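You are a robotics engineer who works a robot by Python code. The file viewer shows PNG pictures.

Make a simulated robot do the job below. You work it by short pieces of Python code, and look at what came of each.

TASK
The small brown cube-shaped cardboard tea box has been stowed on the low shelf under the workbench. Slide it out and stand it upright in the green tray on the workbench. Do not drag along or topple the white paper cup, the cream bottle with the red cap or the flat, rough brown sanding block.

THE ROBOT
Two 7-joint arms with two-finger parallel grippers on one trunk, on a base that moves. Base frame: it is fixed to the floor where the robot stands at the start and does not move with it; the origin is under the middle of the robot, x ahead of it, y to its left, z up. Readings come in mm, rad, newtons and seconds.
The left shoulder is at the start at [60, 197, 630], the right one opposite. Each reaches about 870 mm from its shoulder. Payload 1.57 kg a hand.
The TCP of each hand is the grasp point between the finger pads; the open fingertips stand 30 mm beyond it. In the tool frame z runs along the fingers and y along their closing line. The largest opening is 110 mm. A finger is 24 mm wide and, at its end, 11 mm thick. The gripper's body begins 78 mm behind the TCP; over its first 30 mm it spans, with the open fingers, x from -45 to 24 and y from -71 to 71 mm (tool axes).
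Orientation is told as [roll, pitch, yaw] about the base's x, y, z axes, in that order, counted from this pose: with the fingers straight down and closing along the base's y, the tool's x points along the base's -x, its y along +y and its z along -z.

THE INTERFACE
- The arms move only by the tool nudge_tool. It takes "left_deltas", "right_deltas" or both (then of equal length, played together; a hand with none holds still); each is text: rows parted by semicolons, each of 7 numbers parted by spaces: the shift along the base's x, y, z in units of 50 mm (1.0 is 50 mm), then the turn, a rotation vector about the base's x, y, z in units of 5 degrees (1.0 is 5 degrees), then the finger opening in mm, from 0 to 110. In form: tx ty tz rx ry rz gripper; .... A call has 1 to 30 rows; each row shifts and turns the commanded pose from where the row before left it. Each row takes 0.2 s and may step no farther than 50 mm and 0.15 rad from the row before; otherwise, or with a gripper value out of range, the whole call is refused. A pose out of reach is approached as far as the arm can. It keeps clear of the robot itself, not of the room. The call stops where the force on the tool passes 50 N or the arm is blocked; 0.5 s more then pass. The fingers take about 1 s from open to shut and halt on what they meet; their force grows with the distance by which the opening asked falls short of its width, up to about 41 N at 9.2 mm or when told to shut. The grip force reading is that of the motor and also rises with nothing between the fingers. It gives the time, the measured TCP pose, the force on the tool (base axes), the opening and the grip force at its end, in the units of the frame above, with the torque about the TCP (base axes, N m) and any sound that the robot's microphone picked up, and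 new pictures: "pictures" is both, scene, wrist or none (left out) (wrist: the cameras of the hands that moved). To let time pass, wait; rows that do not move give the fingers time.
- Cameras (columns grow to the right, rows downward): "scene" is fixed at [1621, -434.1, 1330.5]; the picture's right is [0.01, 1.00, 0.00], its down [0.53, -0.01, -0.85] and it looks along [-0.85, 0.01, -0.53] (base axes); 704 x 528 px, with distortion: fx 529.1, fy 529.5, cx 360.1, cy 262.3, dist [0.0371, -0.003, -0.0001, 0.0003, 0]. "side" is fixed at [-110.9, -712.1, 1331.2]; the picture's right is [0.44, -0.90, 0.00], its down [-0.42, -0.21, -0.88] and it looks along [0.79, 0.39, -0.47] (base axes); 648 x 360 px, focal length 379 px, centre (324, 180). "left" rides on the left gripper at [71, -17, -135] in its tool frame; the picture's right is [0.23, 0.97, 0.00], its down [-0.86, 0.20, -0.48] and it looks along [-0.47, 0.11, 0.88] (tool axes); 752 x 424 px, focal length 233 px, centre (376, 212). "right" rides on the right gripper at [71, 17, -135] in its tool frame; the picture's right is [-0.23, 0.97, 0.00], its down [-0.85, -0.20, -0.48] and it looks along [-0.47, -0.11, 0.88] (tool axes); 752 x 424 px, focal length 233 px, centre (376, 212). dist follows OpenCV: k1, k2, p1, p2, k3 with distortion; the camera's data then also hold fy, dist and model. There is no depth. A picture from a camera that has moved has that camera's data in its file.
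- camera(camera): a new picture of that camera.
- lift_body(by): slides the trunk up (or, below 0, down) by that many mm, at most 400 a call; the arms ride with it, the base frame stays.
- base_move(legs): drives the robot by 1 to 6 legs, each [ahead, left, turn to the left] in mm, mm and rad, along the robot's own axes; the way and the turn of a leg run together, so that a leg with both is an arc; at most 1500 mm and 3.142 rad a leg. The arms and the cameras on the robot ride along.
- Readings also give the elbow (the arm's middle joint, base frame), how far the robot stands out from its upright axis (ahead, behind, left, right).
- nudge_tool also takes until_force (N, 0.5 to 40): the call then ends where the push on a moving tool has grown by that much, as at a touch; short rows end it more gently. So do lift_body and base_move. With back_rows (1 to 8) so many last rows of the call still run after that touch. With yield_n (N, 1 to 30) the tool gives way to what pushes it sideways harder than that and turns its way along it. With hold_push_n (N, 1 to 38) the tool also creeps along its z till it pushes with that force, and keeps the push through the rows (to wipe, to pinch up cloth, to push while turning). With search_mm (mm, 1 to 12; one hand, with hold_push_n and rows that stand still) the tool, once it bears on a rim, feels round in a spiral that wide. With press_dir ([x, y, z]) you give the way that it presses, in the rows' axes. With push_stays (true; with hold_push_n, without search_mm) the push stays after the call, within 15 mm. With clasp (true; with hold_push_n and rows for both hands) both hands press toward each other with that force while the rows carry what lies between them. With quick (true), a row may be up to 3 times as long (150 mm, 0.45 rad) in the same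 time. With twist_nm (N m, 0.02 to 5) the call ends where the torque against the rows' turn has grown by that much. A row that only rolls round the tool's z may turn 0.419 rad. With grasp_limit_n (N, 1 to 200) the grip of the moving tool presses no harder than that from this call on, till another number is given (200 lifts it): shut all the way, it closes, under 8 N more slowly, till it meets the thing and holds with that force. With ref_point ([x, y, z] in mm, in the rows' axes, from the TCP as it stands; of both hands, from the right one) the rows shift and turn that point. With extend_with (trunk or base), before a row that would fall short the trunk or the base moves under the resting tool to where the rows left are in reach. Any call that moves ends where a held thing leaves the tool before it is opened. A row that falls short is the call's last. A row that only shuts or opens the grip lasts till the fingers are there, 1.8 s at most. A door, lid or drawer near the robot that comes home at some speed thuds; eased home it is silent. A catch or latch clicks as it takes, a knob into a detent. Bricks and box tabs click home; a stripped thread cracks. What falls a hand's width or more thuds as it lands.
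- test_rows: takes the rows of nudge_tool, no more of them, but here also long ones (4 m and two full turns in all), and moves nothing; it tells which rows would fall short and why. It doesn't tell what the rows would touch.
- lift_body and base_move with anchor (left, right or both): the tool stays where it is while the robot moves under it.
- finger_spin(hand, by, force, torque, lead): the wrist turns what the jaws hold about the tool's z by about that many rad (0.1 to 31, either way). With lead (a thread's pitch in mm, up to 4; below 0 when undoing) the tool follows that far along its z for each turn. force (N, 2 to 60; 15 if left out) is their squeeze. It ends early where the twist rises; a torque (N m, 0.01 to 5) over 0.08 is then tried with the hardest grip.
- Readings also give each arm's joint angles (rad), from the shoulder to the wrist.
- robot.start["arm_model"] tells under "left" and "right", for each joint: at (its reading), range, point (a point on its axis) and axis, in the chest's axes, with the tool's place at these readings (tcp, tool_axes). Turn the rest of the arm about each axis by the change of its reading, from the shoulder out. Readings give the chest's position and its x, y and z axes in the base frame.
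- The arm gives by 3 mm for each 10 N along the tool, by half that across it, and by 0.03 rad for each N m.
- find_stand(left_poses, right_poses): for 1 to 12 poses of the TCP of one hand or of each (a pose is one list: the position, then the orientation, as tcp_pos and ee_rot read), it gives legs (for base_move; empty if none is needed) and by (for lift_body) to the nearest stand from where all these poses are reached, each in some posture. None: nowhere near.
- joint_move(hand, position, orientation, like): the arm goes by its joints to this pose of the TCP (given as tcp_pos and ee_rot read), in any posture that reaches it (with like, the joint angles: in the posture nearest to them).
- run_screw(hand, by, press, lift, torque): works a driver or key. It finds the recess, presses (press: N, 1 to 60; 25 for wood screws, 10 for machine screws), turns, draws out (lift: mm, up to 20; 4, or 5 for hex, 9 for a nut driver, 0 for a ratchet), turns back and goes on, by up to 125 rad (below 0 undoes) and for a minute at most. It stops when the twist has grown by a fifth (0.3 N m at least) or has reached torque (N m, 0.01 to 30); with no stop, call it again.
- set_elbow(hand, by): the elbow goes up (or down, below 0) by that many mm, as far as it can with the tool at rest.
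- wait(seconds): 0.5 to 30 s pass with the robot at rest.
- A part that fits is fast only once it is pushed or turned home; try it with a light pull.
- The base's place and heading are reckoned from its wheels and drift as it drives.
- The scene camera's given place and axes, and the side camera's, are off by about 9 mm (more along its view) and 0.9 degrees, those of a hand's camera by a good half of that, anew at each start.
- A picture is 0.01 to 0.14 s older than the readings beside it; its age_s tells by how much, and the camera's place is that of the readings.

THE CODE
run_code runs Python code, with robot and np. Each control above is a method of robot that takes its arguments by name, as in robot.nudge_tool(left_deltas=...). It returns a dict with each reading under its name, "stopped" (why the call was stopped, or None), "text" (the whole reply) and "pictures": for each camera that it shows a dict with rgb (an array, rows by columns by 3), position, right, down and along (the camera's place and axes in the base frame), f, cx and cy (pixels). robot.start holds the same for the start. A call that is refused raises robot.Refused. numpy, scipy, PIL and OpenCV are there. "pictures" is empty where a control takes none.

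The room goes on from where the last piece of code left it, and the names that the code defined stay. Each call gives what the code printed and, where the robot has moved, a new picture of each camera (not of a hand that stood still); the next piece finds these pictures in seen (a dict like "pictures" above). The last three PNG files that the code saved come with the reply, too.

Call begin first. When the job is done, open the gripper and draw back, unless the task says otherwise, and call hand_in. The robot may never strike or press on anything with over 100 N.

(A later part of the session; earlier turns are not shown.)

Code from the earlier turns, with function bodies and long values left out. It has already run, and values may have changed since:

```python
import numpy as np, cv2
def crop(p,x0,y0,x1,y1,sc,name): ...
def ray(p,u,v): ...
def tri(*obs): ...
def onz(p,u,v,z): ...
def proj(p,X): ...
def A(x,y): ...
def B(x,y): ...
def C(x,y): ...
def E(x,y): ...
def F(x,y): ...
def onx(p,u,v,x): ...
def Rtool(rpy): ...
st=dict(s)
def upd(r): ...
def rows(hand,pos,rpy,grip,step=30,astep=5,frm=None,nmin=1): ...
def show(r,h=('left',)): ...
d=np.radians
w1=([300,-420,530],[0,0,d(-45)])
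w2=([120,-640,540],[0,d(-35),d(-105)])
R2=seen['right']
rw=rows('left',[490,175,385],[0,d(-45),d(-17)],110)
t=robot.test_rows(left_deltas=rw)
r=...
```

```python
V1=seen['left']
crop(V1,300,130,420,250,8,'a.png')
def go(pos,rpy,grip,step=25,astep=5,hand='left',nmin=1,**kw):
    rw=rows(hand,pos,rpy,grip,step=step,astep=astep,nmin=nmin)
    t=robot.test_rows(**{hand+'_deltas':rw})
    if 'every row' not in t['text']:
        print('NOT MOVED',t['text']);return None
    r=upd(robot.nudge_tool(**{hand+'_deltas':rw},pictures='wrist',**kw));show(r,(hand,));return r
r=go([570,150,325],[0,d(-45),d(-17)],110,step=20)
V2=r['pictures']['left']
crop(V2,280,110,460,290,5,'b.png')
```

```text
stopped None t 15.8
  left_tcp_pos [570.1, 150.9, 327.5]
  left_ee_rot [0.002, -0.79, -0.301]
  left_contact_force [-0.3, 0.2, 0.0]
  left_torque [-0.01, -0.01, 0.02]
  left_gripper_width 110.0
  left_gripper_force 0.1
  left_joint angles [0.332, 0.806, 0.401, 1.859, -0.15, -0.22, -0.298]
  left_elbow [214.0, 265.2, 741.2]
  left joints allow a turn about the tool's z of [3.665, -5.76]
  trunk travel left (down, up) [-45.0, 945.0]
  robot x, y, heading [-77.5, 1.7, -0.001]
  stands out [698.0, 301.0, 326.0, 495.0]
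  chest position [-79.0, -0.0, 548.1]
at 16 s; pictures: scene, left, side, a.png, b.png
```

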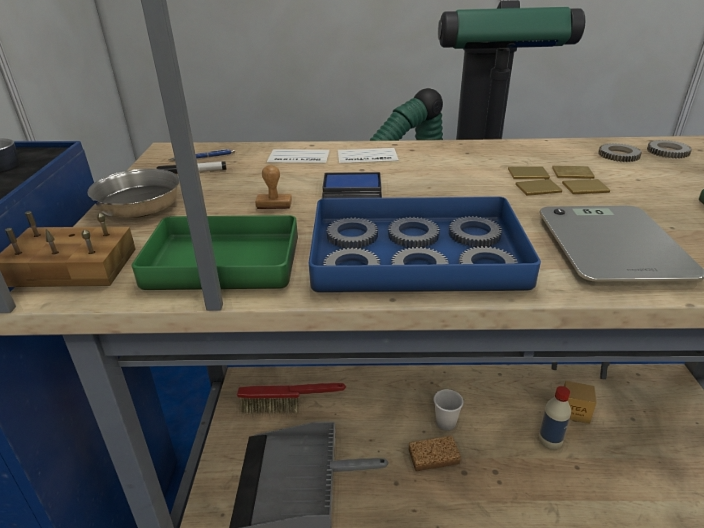

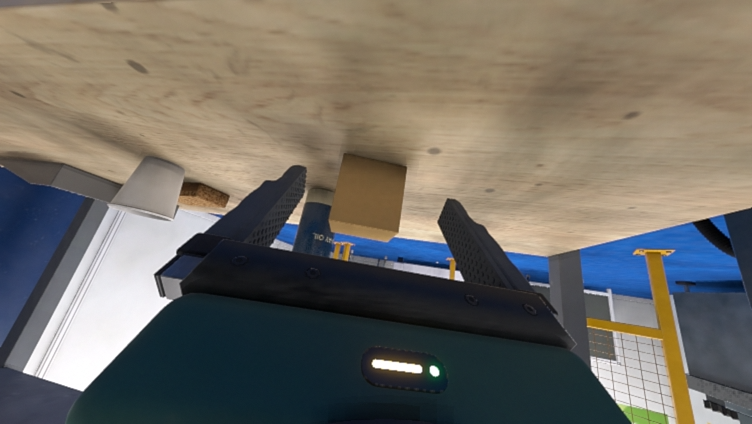

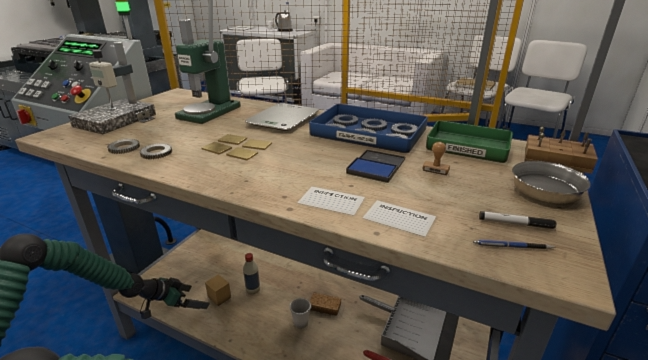

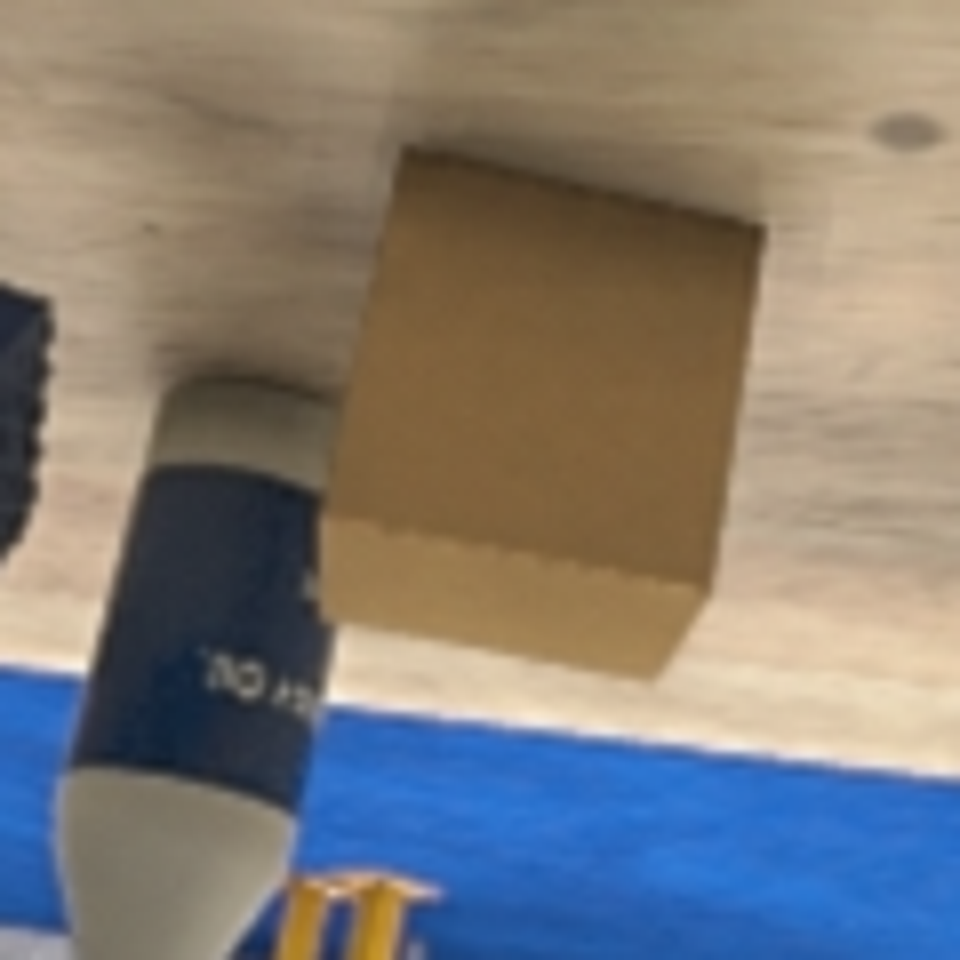

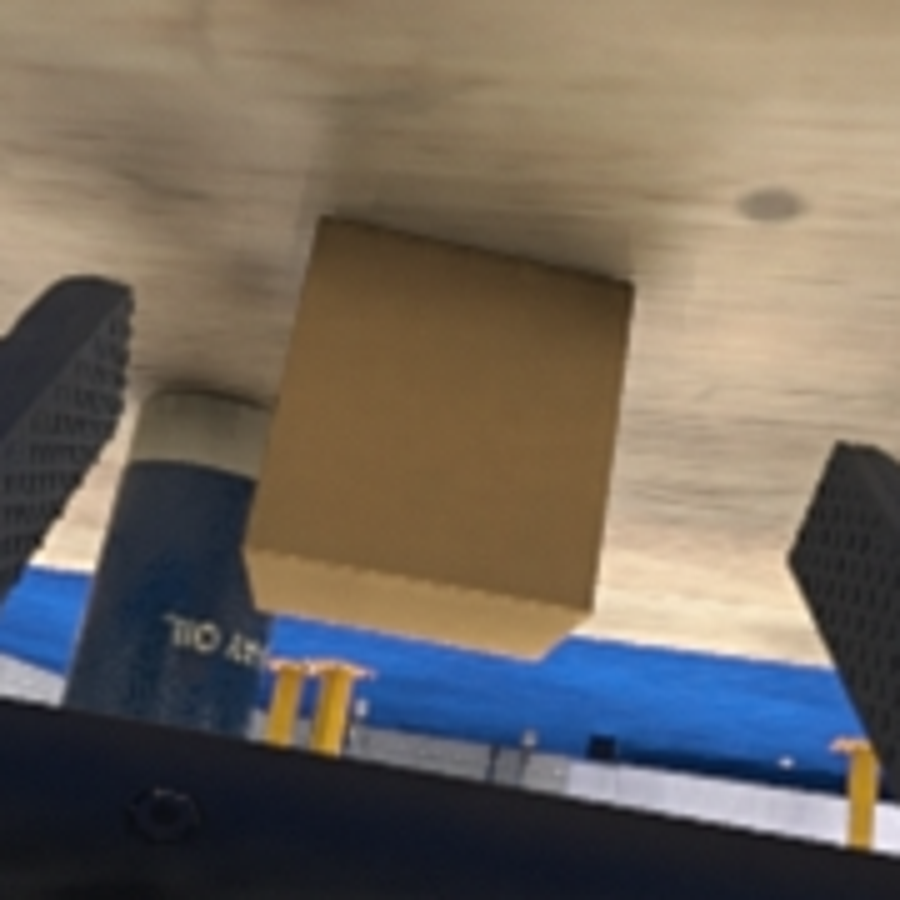

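```python
from scipy.optimize import least_squares
c1=[(405,148),(766,228),(322,517),(710,588),(322,617),(657,682)]
c2=[(321,216),(634,284),(245,548),(594,612),(258,608),(540,661)]
c1=[(300+x/8-.5,130+y/8-.5) for x,y in c1];c2=[(280+x/5-.5,110+y/5-.5) for x,y in c2]
sg=[(-1,-1,0),(-1,1,0),(-1,-1,1),(-1,1,1),(1,-1,1),(1,1,1)]
for a,b in zip(c1,c2):print(tri((V1,*a),(V2,*b)))
def pr(p,X):
    X=np.array(X,float)-p['position'];return np.array([p['cx']+p['f']*(X@p['right'])/(X@p['along']),p['cy']+p['f']*(X@p['down'])/(X@p['along'])])
def corn(q,g):
    cx,cy,z0,yaw,l,w,h=q;c,s_=np.cos(yaw),np.sin(yaw)
    return np.array([cx+c*g[0]*l/2-s_*g[1]*w/2,cy+s_*g[0]*l/2+c*g[1]*w/2,z0+g[2]*h])
def res(q):
    return np.concatenate([pr(V,corn(q,g))-np.array(u) for V,cs in((V1,c1),(V2,c2)) for g,u in zip(sg,cs)])
o=least_squares(res,[655,125,255,-.3,60,60,65]);print(o.x.round(2),np.degrees(o.x[3]),res(o.x).round(1))
print('knots',tri((V1,413.3,146),(V2,434,150.5)),tri((V1,590.5,102.5),(V2,631.5,114.5)),tri((V1,218.5,91),(V2,137,66)))
# check the camera against the finger tips
Rt=Rtool(st['left_ee_rot']);T=np.array(st['left_tcp_pos'])
for yy in(-55,55):
    for xx in (-12,12): print(xx,yy,pr(V2,T+Rt@np.array([xx,yy,30])).round(1))
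```

```text
(array([620.4, 100.4, 256.4]), [0.5, 0.5])
(array([670.3, 158.8, 238.1]), [0.2, 0.2])
(array([635.2,  94.5, 321. ]), [0.5, 0.5])
(array([650.6, 161.4, 321.1]), [0.1, 0.1])
(array([689.9,  79. , 321.9]), [0.3, 0.3])
(array([708. , 145.8, 322.1]), [0.2, 0.2])
[ 6.7212e+02  1.1987e+02  2.4817e+02 -2.7000e-01  6.0290e+01  6.8850e+01
  7.3050e+01] -15.467988592884588 [-0.6 -0.1 -0.1 -0.2 -0.5 -0.4 -0.2  0.5  0.1 -0.1 -0.3 -0.1  0.1  0.2
  0.9  0.1  0.2  0.  -0.2  0.4  0.6 -0.1 -0.3 -0.4]
knots (array([633.5, 186.6, 238.5]), [0.0, 0.0]) (array([788.6, 514.1,  27.1]), [16.7, 16.7]) (array([532.6, -37.9, 248.6]), [0.2, 0.2])
-12 -55 [302.2 191.6]
12 -55 [304.9 161.6]
-12 55 [438.1 219.8]
12 55 [449.1 193.6]
at 16 s; pictures: none, as the robot has not moved
```

```python
YAW=d(-15.5)
r=go([628,132.5,303],[0,d(-45),YAW],104,step=12)
V3=r['pictures']['left']
crop(V3,260,110,500,290,4,'b.png')
for g in sg: print(g,pr(V3,corn(o.x,g)).round(1))
```

```text
stopped None t 17.5
  left_tcp_pos [628.8, 132.1, 300.2]
  left_ee_rot [0.0, -0.786, -0.269]
  left_contact_force [-0.9, 0.1, 0.8]
  left_torque [-0.04, -0.03, -0.01]
  left_gripper_width 104.1
  left_gripper_force 0.0
  left_joint angles [0.173, 0.969, 0.3, 1.573, -0.077, -0.133, -0.284]
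  left_elbow [253.3, 234.0, 697.7]
  left joints allow a turn about the tool's z of [3.665, -5.585]
  trunk travel left (down, up) [-45.0, 945.0]
  robot x, y, heading [-77.5, 1.7, -0.001]
  stands out [754.0, 301.0, 293.0, 495.0]
  chest position [-78.9, -0.1, 548.1]
(-1, -1, 0) [338.9 143.6]
(-1, 1, 0) [424.  163.4]
(-1, -1, 1) [316.7 236. ]
(-1, 1, 1) [413.7 254.2]
(1, -1, 1) [322.  246.8]
(1, 1, 1) [393.8 259.9]
at 17 s; pictures: scene, left, side, b.png
```

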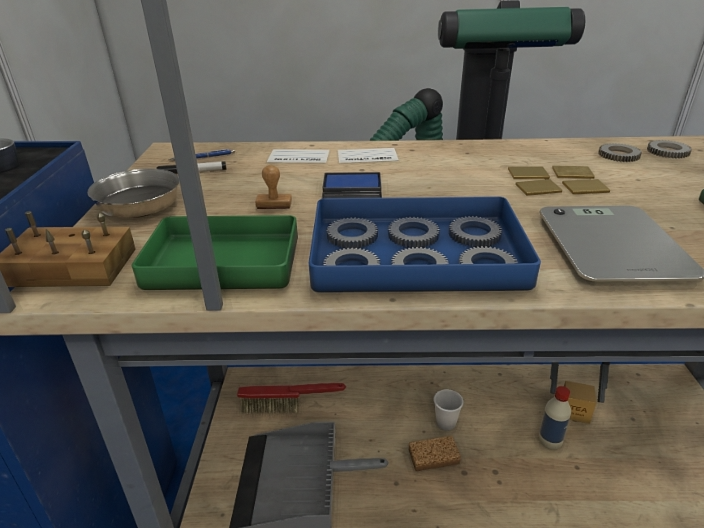

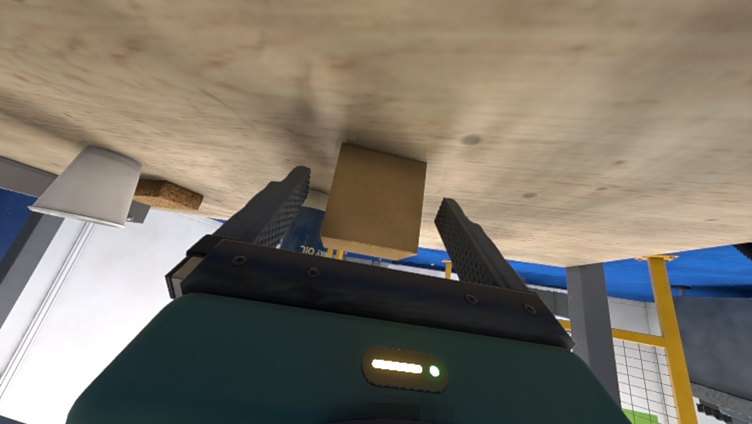

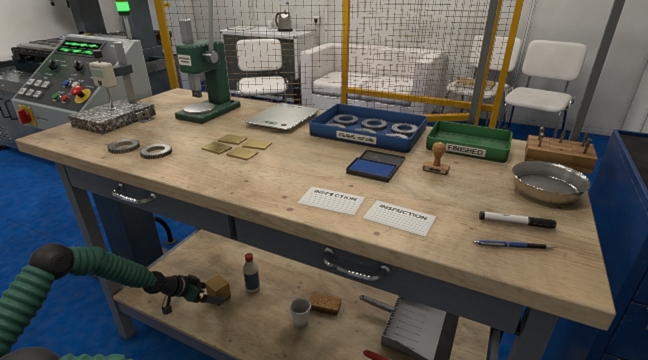

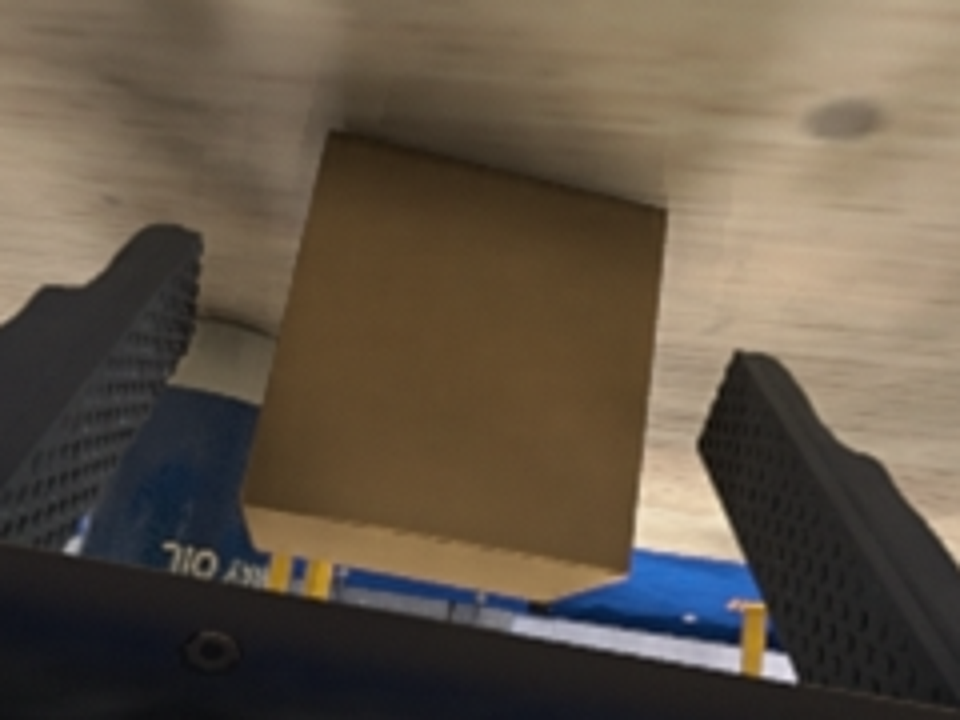

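```python
c3=[(331,130),(667,210),(243,503),(630,574),(257,551),(548,603)]
c3=[(260+x/4-.5,110+y/4-.5) for x,y in c3]
def res(q):
    return np.concatenate([pr(V,corn(q,g))-np.array(u) for V,cs in((V1,c1),(V2,c2),(V3,c3)) for g,u in zip(sg,cs)])
o=least_squares(res,o.x);print(o.x.round(2),np.degrees(o.x[3]),res(o.x).round(1))
q=o.x
r=go([q[0]-2,q[1]+0.5,296],[0,d(-45),YAW],104,step=8)
V4=r['pictures']['left']
crop(V4,260,100,500,290,4,'b.png')
crop(robot.camera(camera='side')['pictures']['side'],150,240,280,330,8,'a.png')
crop(robot.camera(camera='scene')['pictures']['scene'],520,355,630,455,8,'c.png')
```

```text
[ 6.6909e+02  1.2167e+02  2.4916e+02 -2.7000e-01  6.0250e+01  6.7710e+01
  7.2290e+01] -15.447833199493479 [ 0.3 -0.6  0.5 -0.7  0.5 -0.9  0.4 -0.1  1.  -0.4  0.2 -0.5  1.4 -0.4
  1.9 -0.4  1.4 -0.3  0.9  0.   1.7 -0.3  0.5 -0.6 -1.6  0.7 -0.4  0.6
 -1.8  0.7 -1.4  1.2 -0.4 -0.4 -1.5 -0.3]
stopped None t 18.8
  left_tcp_pos [665.4, 122.5, 297.1]
  left_ee_rot [0.001, -0.785, -0.268]
  left_contact_force [0.6, 0.1, -0.1]
  left_torque [-0.01, -0.01, 0.0]
  left_gripper_width 104.1
  left_gripper_force 0.1
  left_joint angles [0.12, 1.063, 0.279, 1.361, -0.068, -0.023, -0.279]
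  left_elbow [266.5, 223.8, 668.1]
  left joints allow a turn about the tool's z of [4.538, -5.76]
  trunk travel left (down, up) [-45.0, 945.0]
  robot x, y, heading [-77.5, 1.7, -0.001]
  stands out [791.0, 301.0, 281.0, 495.0]
  chest position [-78.8, -0.1, 548.1]
at 19 s; pictures: scene, left, side, b.png, a.png, c.png
```

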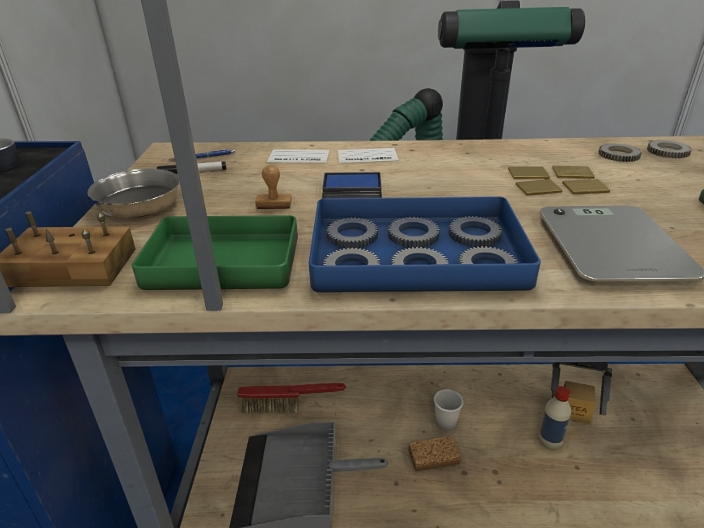

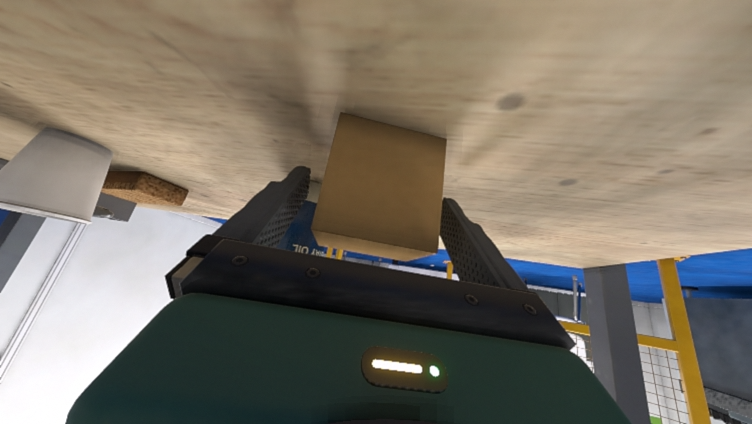

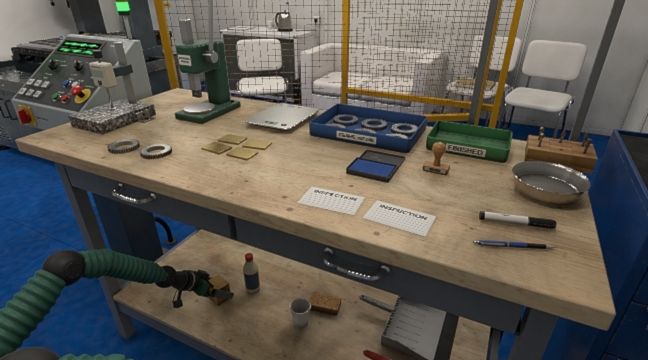

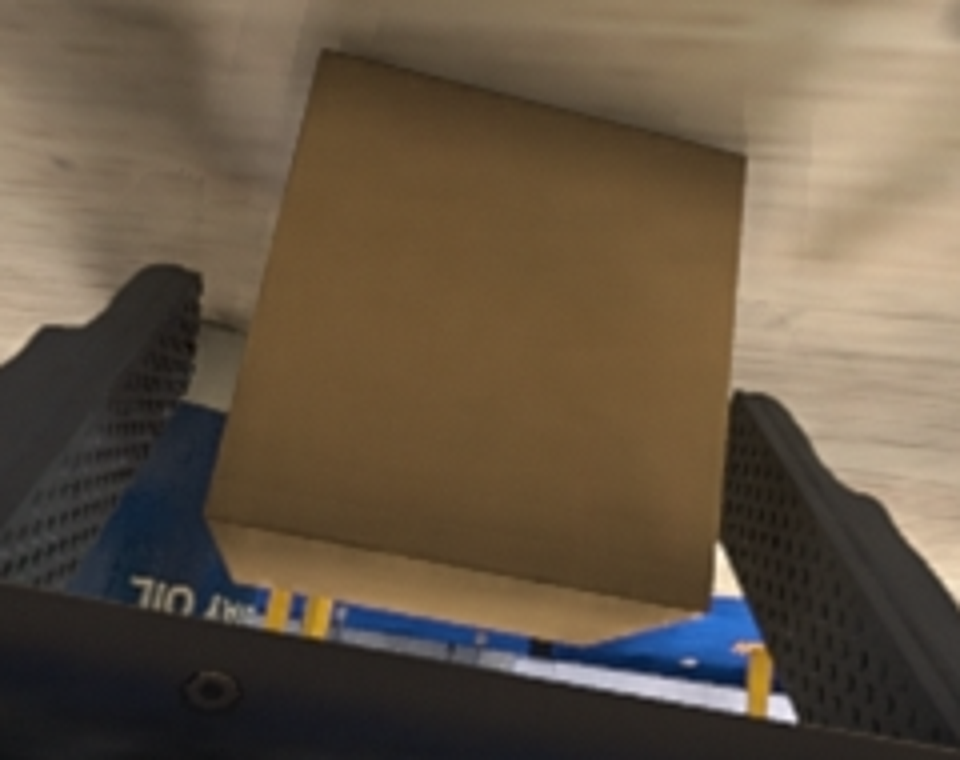

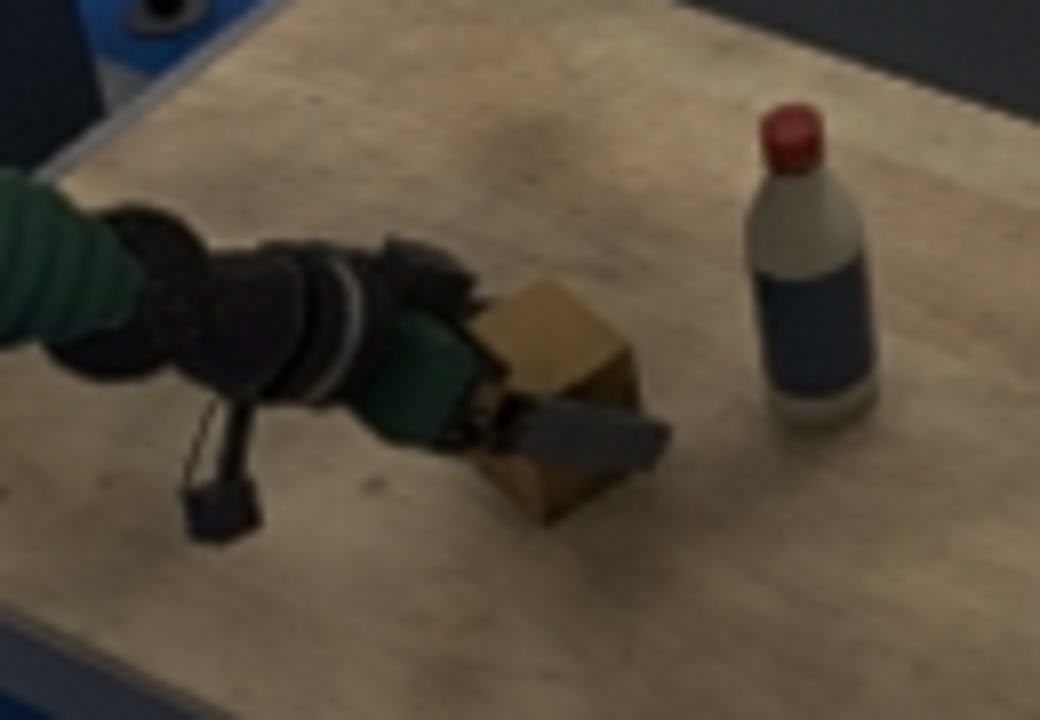

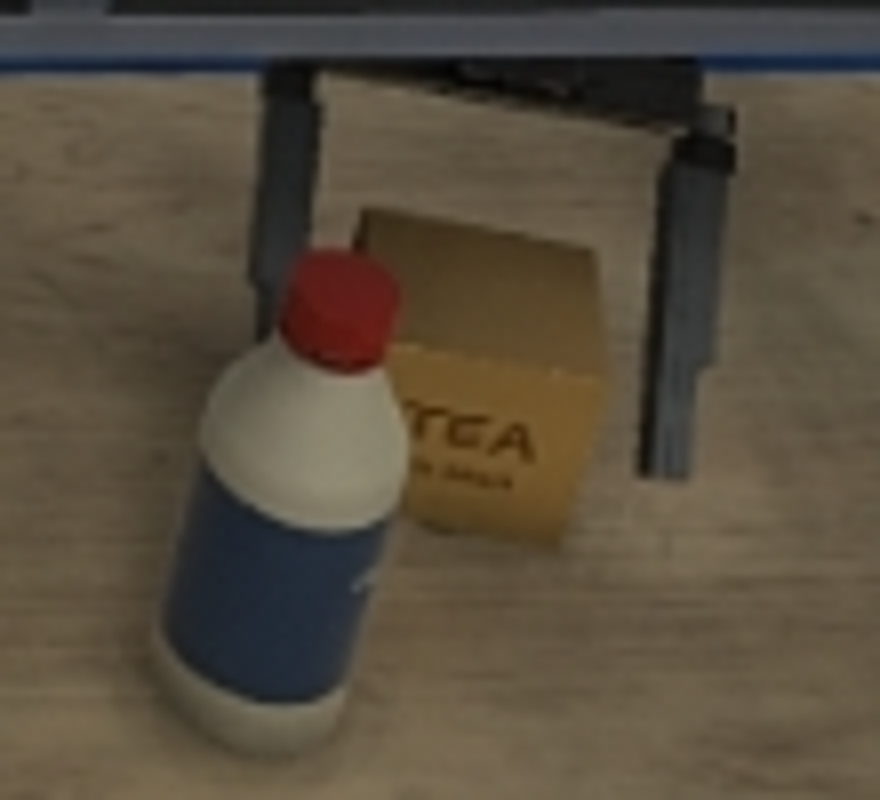

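```python
r=upd(robot.nudge_tool(left_deltas='0 0.01 -0.06 0 0 0 90;0 0 0 0 0 0 80'))
r=upd(robot.nudge_tool(left_deltas='0 0 0 0 0 0 0;0 0 0 0 0 0 0;0 0 0 0 0 0 0',grasp_limit_n=14,pictures='wrist'));show(r)
r=upd(robot.wait(seconds=1));show(r)
G0=np.array(st['left_tcp_pos']);GR=list(st['left_ee_rot'])
V5=robot.camera(camera='left')['pictures']['left']
crop(V5,260,90,500,290,4,'b.png')
```

```text
stopped None t 21.3
  left_tcp_pos [664.7, 121.1, 294.4]
  left_ee_rot [0.003, -0.784, -0.271]
  left_contact_force [0.5, 0.0, 0.8]
  left_mean force [-0.03, 0.0, 0.08]
  left_torque [-0.07, 0.02, 0.04]
  left_gripper_width 69.1
  left_gripper_force 11.7
  left_joint angles [0.117, 1.066, 0.274, 1.363, -0.068, -0.028, -0.279]
  left_elbow [270.3, 220.1, 670.1]
  left joints allow a turn about the tool's z of [4.538, -5.76]
  trunk travel left (down, up) [-45.0, 945.0]
  robot x, y, heading [-77.5, 1.7, -0.001]
  stands out [786.0, 301.0, 280.0, 495.0]
  chest position [-78.9, -0.1, 548.1]
stopped None t 22.3
  left_tcp_pos [664.5, 121.1, 294.4]
  left_ee_rot [0.001, -0.784, -0.271]
  left_contact_force [1.3, 0.5, 1.3]
  left_mean force [0.65, 0.11, 1.21]
  left_torque [0.0, 0.04, 0.02]
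  left_gripper_width 69.1
  left_gripper_force 11.6
  left_joint angles [0.117, 1.066, 0.276, 1.363, -0.068, -0.028, -0.279]
  left_elbow [270.3, 220.1, 670.1]
  trunk travel left (down, up) [-45.0, 945.0]
  robot x, y, heading [-77.5, 1.7, -0.001]
  stands out [786.0, 301.0, 280.0, 495.0]
  chest position [-79.0, -0.1, 548.1]
at 22 s; pictures: scene, left, side, b.png
```

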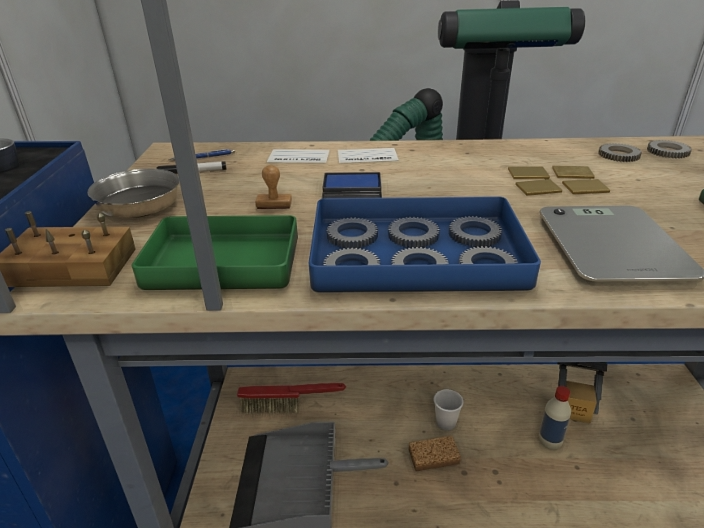

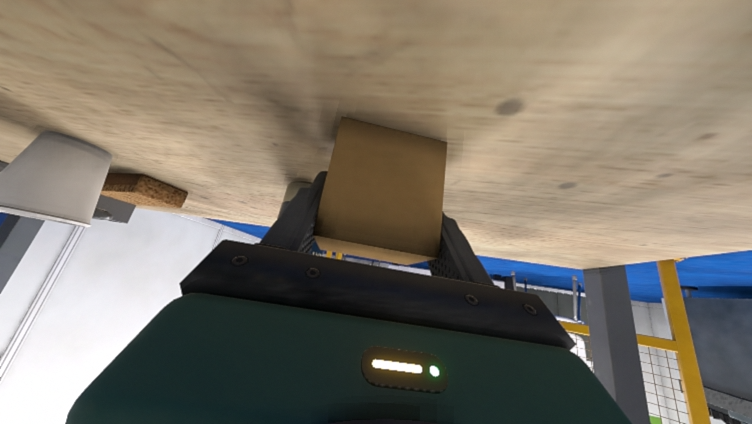

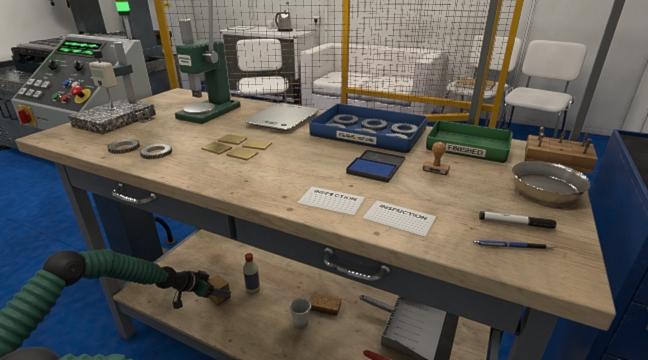

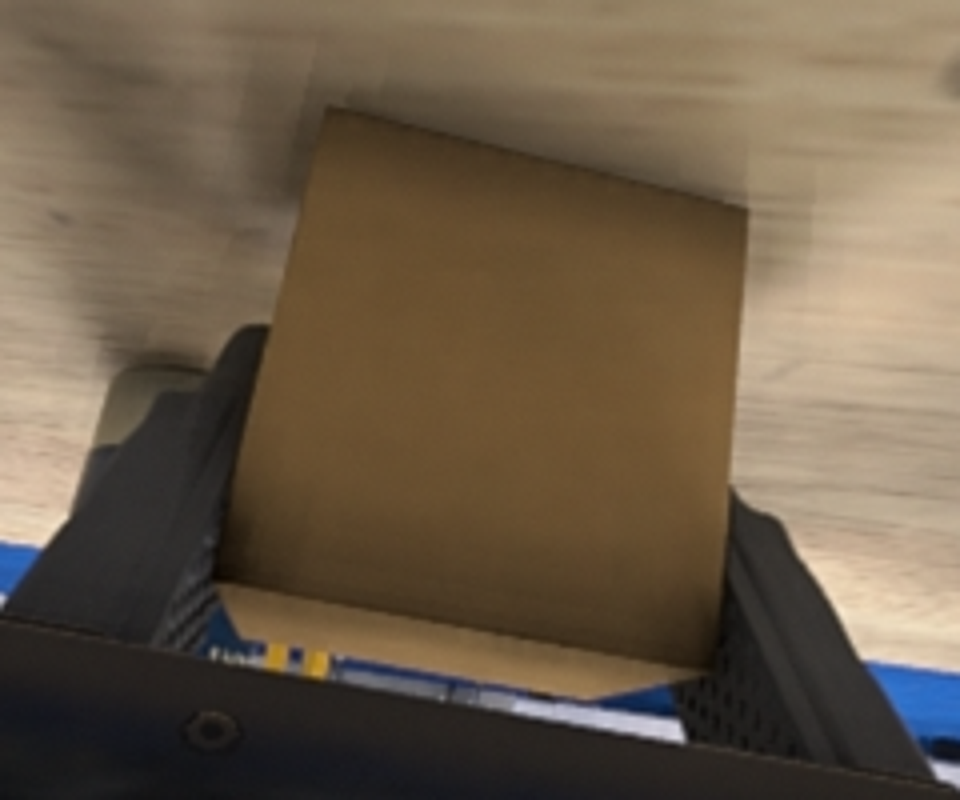

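```python
n=15
dx,dy,dz=-150/n/50,35/n/50,1.0/n/50
r=upd(robot.nudge_tool(left_deltas=';'.join(['%.4f %.4f %.4f 0 0 0 0'%(dx,dy,dz)]*n),until_force=7,pictures='wrist'));show(r)
```

```text
stopped None t 29.0
  left_tcp_pos [518.2, 158.4, 295.7]
  left_ee_rot [0.004, -0.785, -0.273]
  left_contact_force [0.1, 0.2, -0.8]
  left_torque [0.0, 0.02, -0.07]
  left_gripper_width 69.1
  left_gripper_force 11.4
  left_joint angles [0.311, 0.792, 0.339, 2.059, -0.148, -0.419, -0.274]
  left_elbow [217.2, 260.5, 743.6]
  left joints allow a turn about the tool's z of [2.967, -5.585]
  trunk travel left (down, up) [-45.0, 945.0]
  robot x, y, heading [-77.5, 1.7, -0.001]
  stands out [638.0, 301.0, 320.0, 495.0]
  chest position [-79.0, -0.0, 548.1]
at 29 s; pictures: scene, left, side
```

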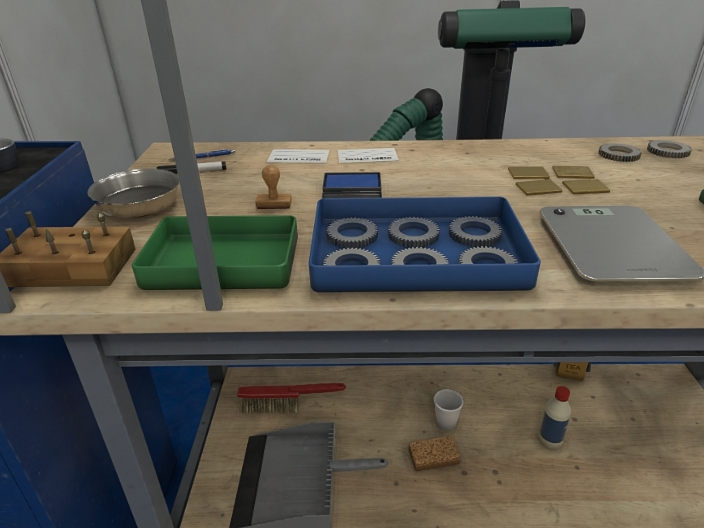

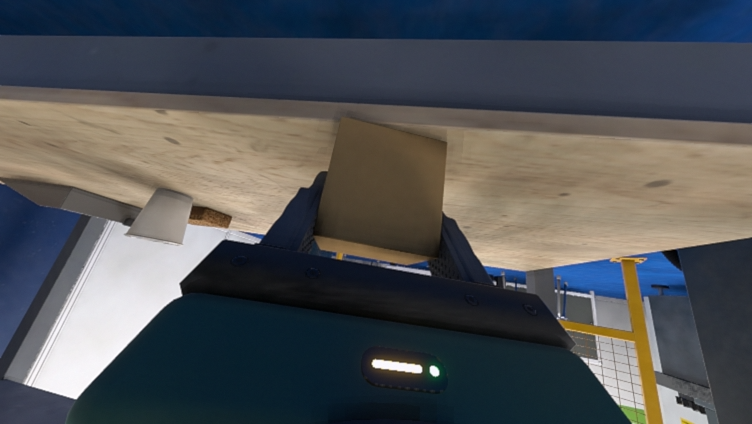

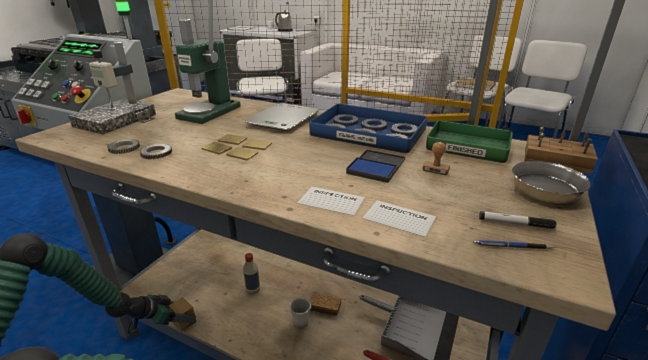

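```python
r=go([505,160,380],[0,d(-45),YAW],0,step=15)
r=upd(robot.base_move(legs=[[-220,0,0]]));show(r,('left','right_tcp'))
r=upd(robot.wait(seconds=1));print(r['left_mean force'])
```

```text
stopped None t 30.6
  left_tcp_pos [502.4, 159.7, 381.1]
  left_ee_rot [-0.006, -0.787, -0.262]
  left_contact_force [0.0, 0.4, -0.5]
  left_torque [0.01, -0.02, -0.01]
  left_gripper_width 69.1
  left_gripper_force 11.1
  left_joint angles [0.417, 0.531, 0.454, 2.15, -0.176, -0.244, -0.187]
  left_elbow [157.7, 255.6, 801.7]
  left joints allow a turn about the tool's z of [3.84, -5.585]
  trunk travel left (down, up) [-45.0, 945.0]
  robot x, y, heading [-77.5, 1.7, -0.001]
  stands out [624.0, 301.0, 315.0, 495.0]
  chest position [-79.1, -0.0, 548.1]
stopped None t 32.5
  left_tcp_pos [280.4, 160.0, 380.7]
  left_ee_rot [-0.006, -0.787, -0.26]
  left_contact_force [0.6, 0.1, -0.9]
  left_torque [0.0, 0.01, -0.02]
  left_gripper_width 69.1
  left_gripper_force 11.9
  left_joint angles [0.417, 0.532, 0.454, 2.149, -0.176, -0.244, -0.187]
  left_elbow [-67.3, 261.6, 799.9]
  right_tcp_pos [-59.2, -437.1, 467.6]
  trunk travel left (down, up) [-45.0, 945.0]
  robot x, y, heading [-302.9, -0.7, 0.003]
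  stands out [624.0, 307.0, 316.0, 495.0]
  chest position [-300.3, 0.1, 548.1]
[-0.15, 0.02, -0.85]
at 34 s; pictures: scene, right, left, side
```

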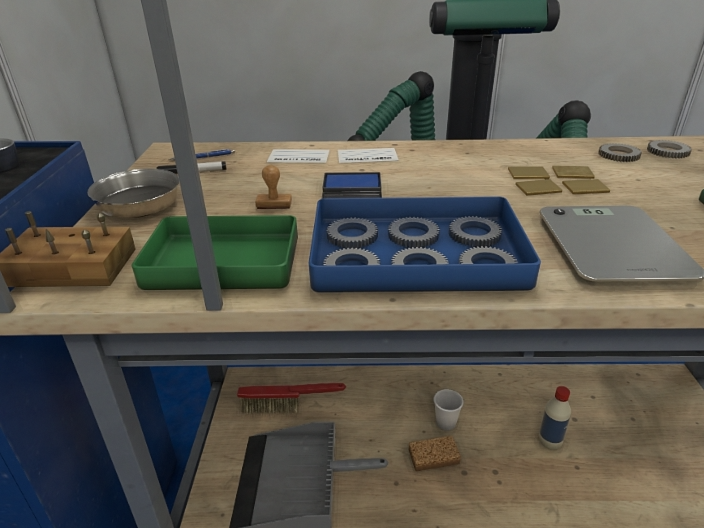

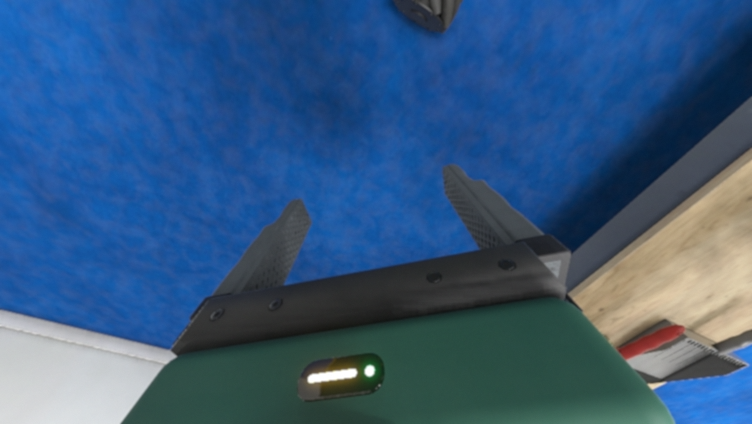

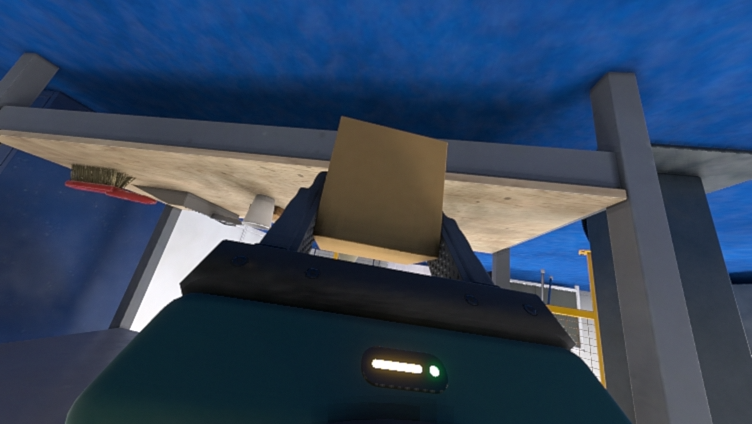

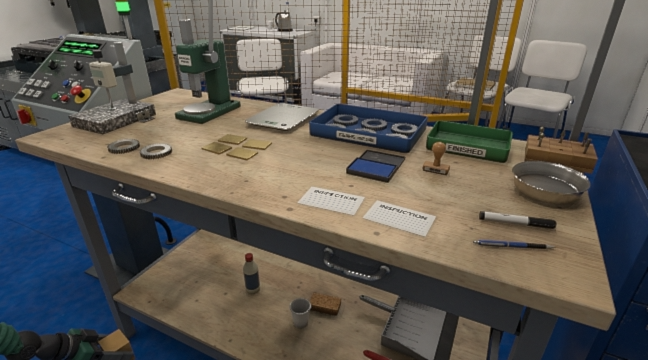

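```python
r=upd(robot.lift_body(by=310));print(r['stopped'],r['left_tcp_pos'])
r=upd(robot.lift_body(by=310));show(r,('left','right_tcp'))
p=st['left_tcp_pos']
r=go([p[0],p[1],1085],[0,d(-45),YAW],0,step=20)
```

```text
None [281.9, 159.9, 690.3]
stopped None t 42.1
  left_tcp_pos [281.8, 160.4, 1000.9]
  left_ee_rot [-0.006, -0.787, -0.26]
  left_contact_force [0.0, -0.7, -0.7]
  left_torque [0.01, 0.0, -0.02]
  left_gripper_width 69.1
  left_gripper_force 11.1
  left_joint angles [0.419, 0.525, 0.454, 2.15, -0.185, -0.241, -0.176]
  left_elbow [-70.7, 255.2, 1420.1]
  right_tcp_pos [-60.0, -439.3, 1087.6]
  trunk travel left (down, up) [-665.0, 325.0]
  robot x, y, heading [-302.5, -0.7, 0.003]
  stands out [624.0, 306.0, 315.0, 495.0]
  chest position [-300.2, -1.3, 1165.1]
stopped None t 43.6
  left_tcp_pos [284.4, 159.1, 1083.7]
  left_ee_rot [-0.005, -0.783, -0.27]
  left_contact_force [0.3, -0.3, -0.9]
  left_torque [0.03, 0.0, -0.01]
  left_gripper_width 69.1
  left_gripper_force 11.8
  left_joint angles [0.672, 0.361, 0.742, 2.1, -0.236, 0.016, -0.099]
  left_elbow [-122.1, 262.1, 1448.3]
  left joints allow a turn about the tool's z of [5.411, -6.109]
  trunk travel left (down, up) [-665.0, 325.0]
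  robot x, y, heading [-302.5, -0.7, 0.003]
  stands out [625.0, 306.0, 320.0, 495.0]
  chest position [-300.4, -1.2, 1165.1]
at 44 s; pictures: scene, right, left, side
```

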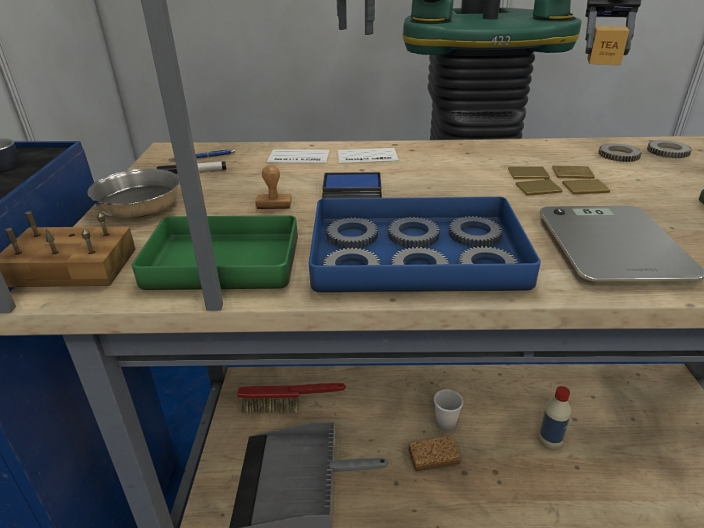

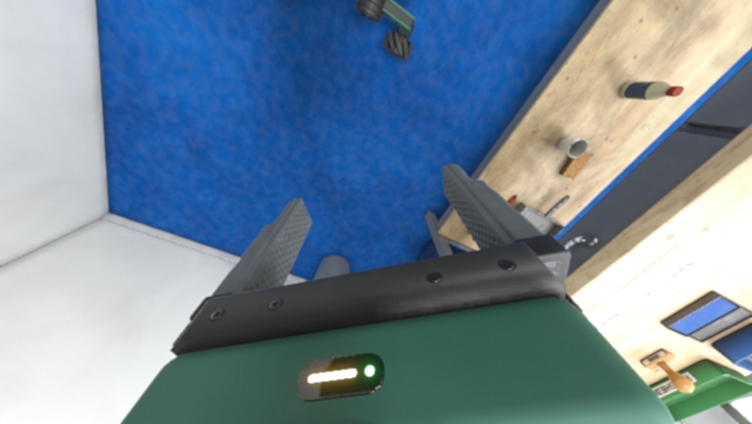

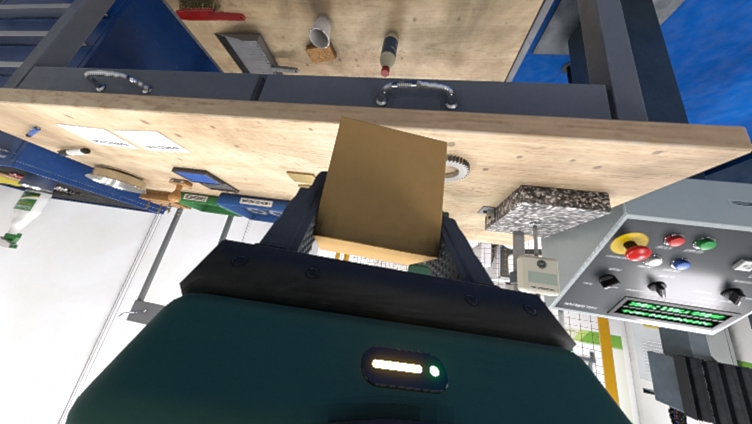

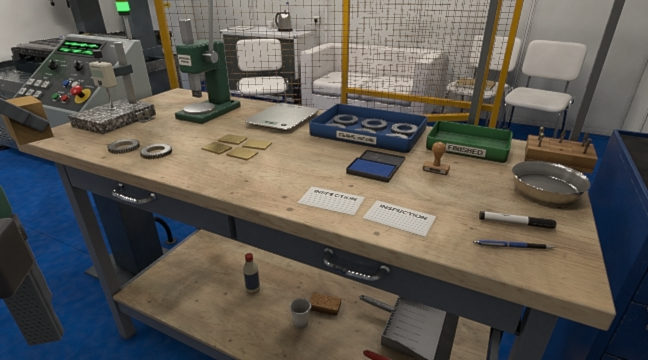

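```python
V6=seen['left'];R6=seen['right']
crop(V6,60,150,280,340,5,'a.png')
for uv in [(135,301),(127,321),(148,325),(165,307),(180,209)]:
    print(uv,onx(V6,*uv,1060),onx(V6,*uv,950))
print(onx(V6,400,85,420), onx(V6,262,76,455))
```

```text
(135, 301) [1060.  -901.2 1353. ] [ 950.  -771.5 1326.3]
(127, 321) [1060.  -897.3 1429.3] [ 950.  -768.1 1393.5]
(148, 325) [1060.  -796.6 1426.2] [ 950.  -679.4 1390.7]
(165, 307) [1060.  -754.2 1351.2] [ 950.  -642.1 1324.7]
(180, 209) [1060.  -879.4  942.7] [ 950.  -752.3  965. ]
[420.  142.2 833.3] [ 455.  -129.9  787. ]
at 44 s; pictures: a.png
```

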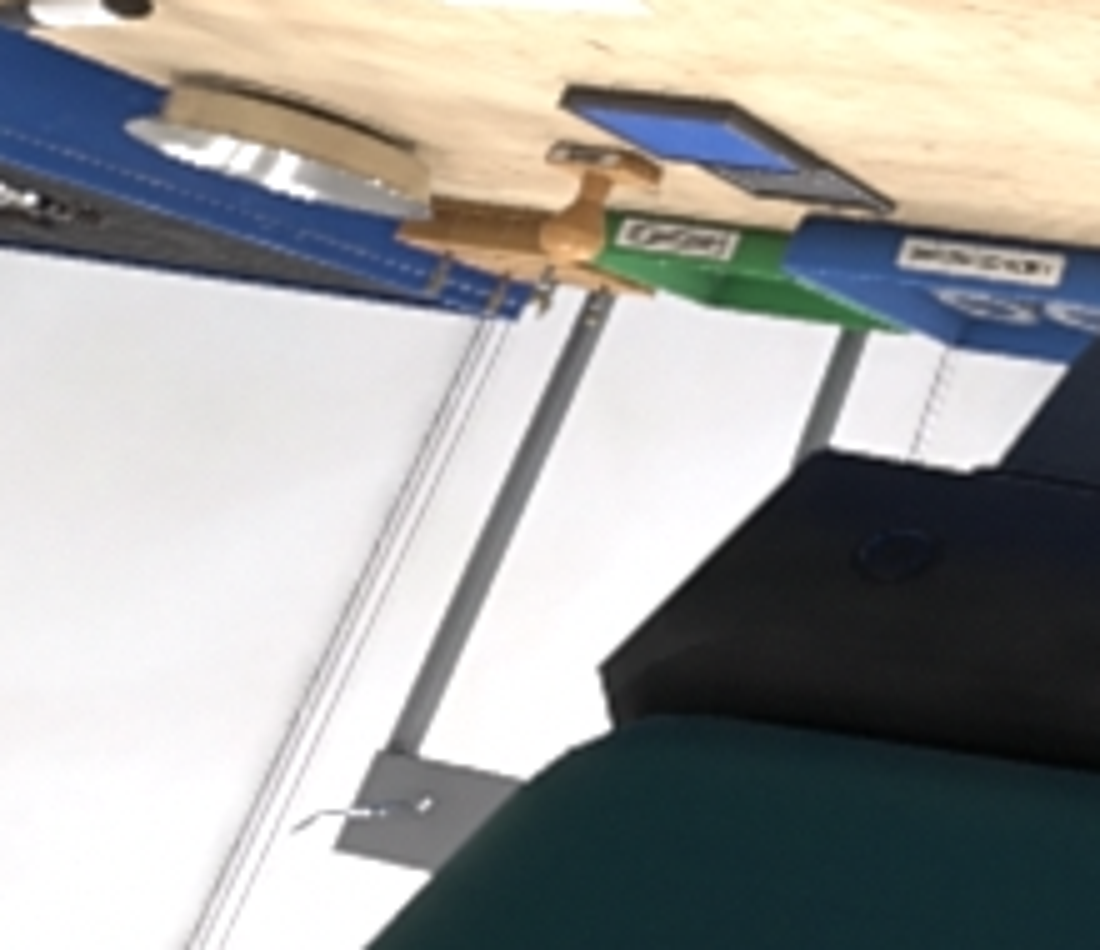

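```python
r=upd(robot.base_move(legs=[[400,-200,0]]));show(r,('left_tcp','left_gripper','right_tcp'))
if not r['stopped']:
    r=upd(robot.base_move(legs=[[0,-550,0]]));show(r,('left','right_tcp'))
```

```text
stopped stopped in leg 1: the held thing left the tool; the commanded pose is now the measured one t 46.8
  left_tcp_pos [585.0, 25.6, 1079.9]
  left_gripper_width 42.5
  left_gripper_force 0.1
  right_tcp_pos [246.0, -574.9, 1091.8]
  trunk travel left (down, up) [-662.0, 328.0]
  robot x, y, heading [-2.8, -145.4, 0.011]
  stands out [627.0, 313.0, 335.0, 484.0]
  chest position [1.5, -134.6, 1166.0]
at 47 s; pictures: scene, right, left, side
```

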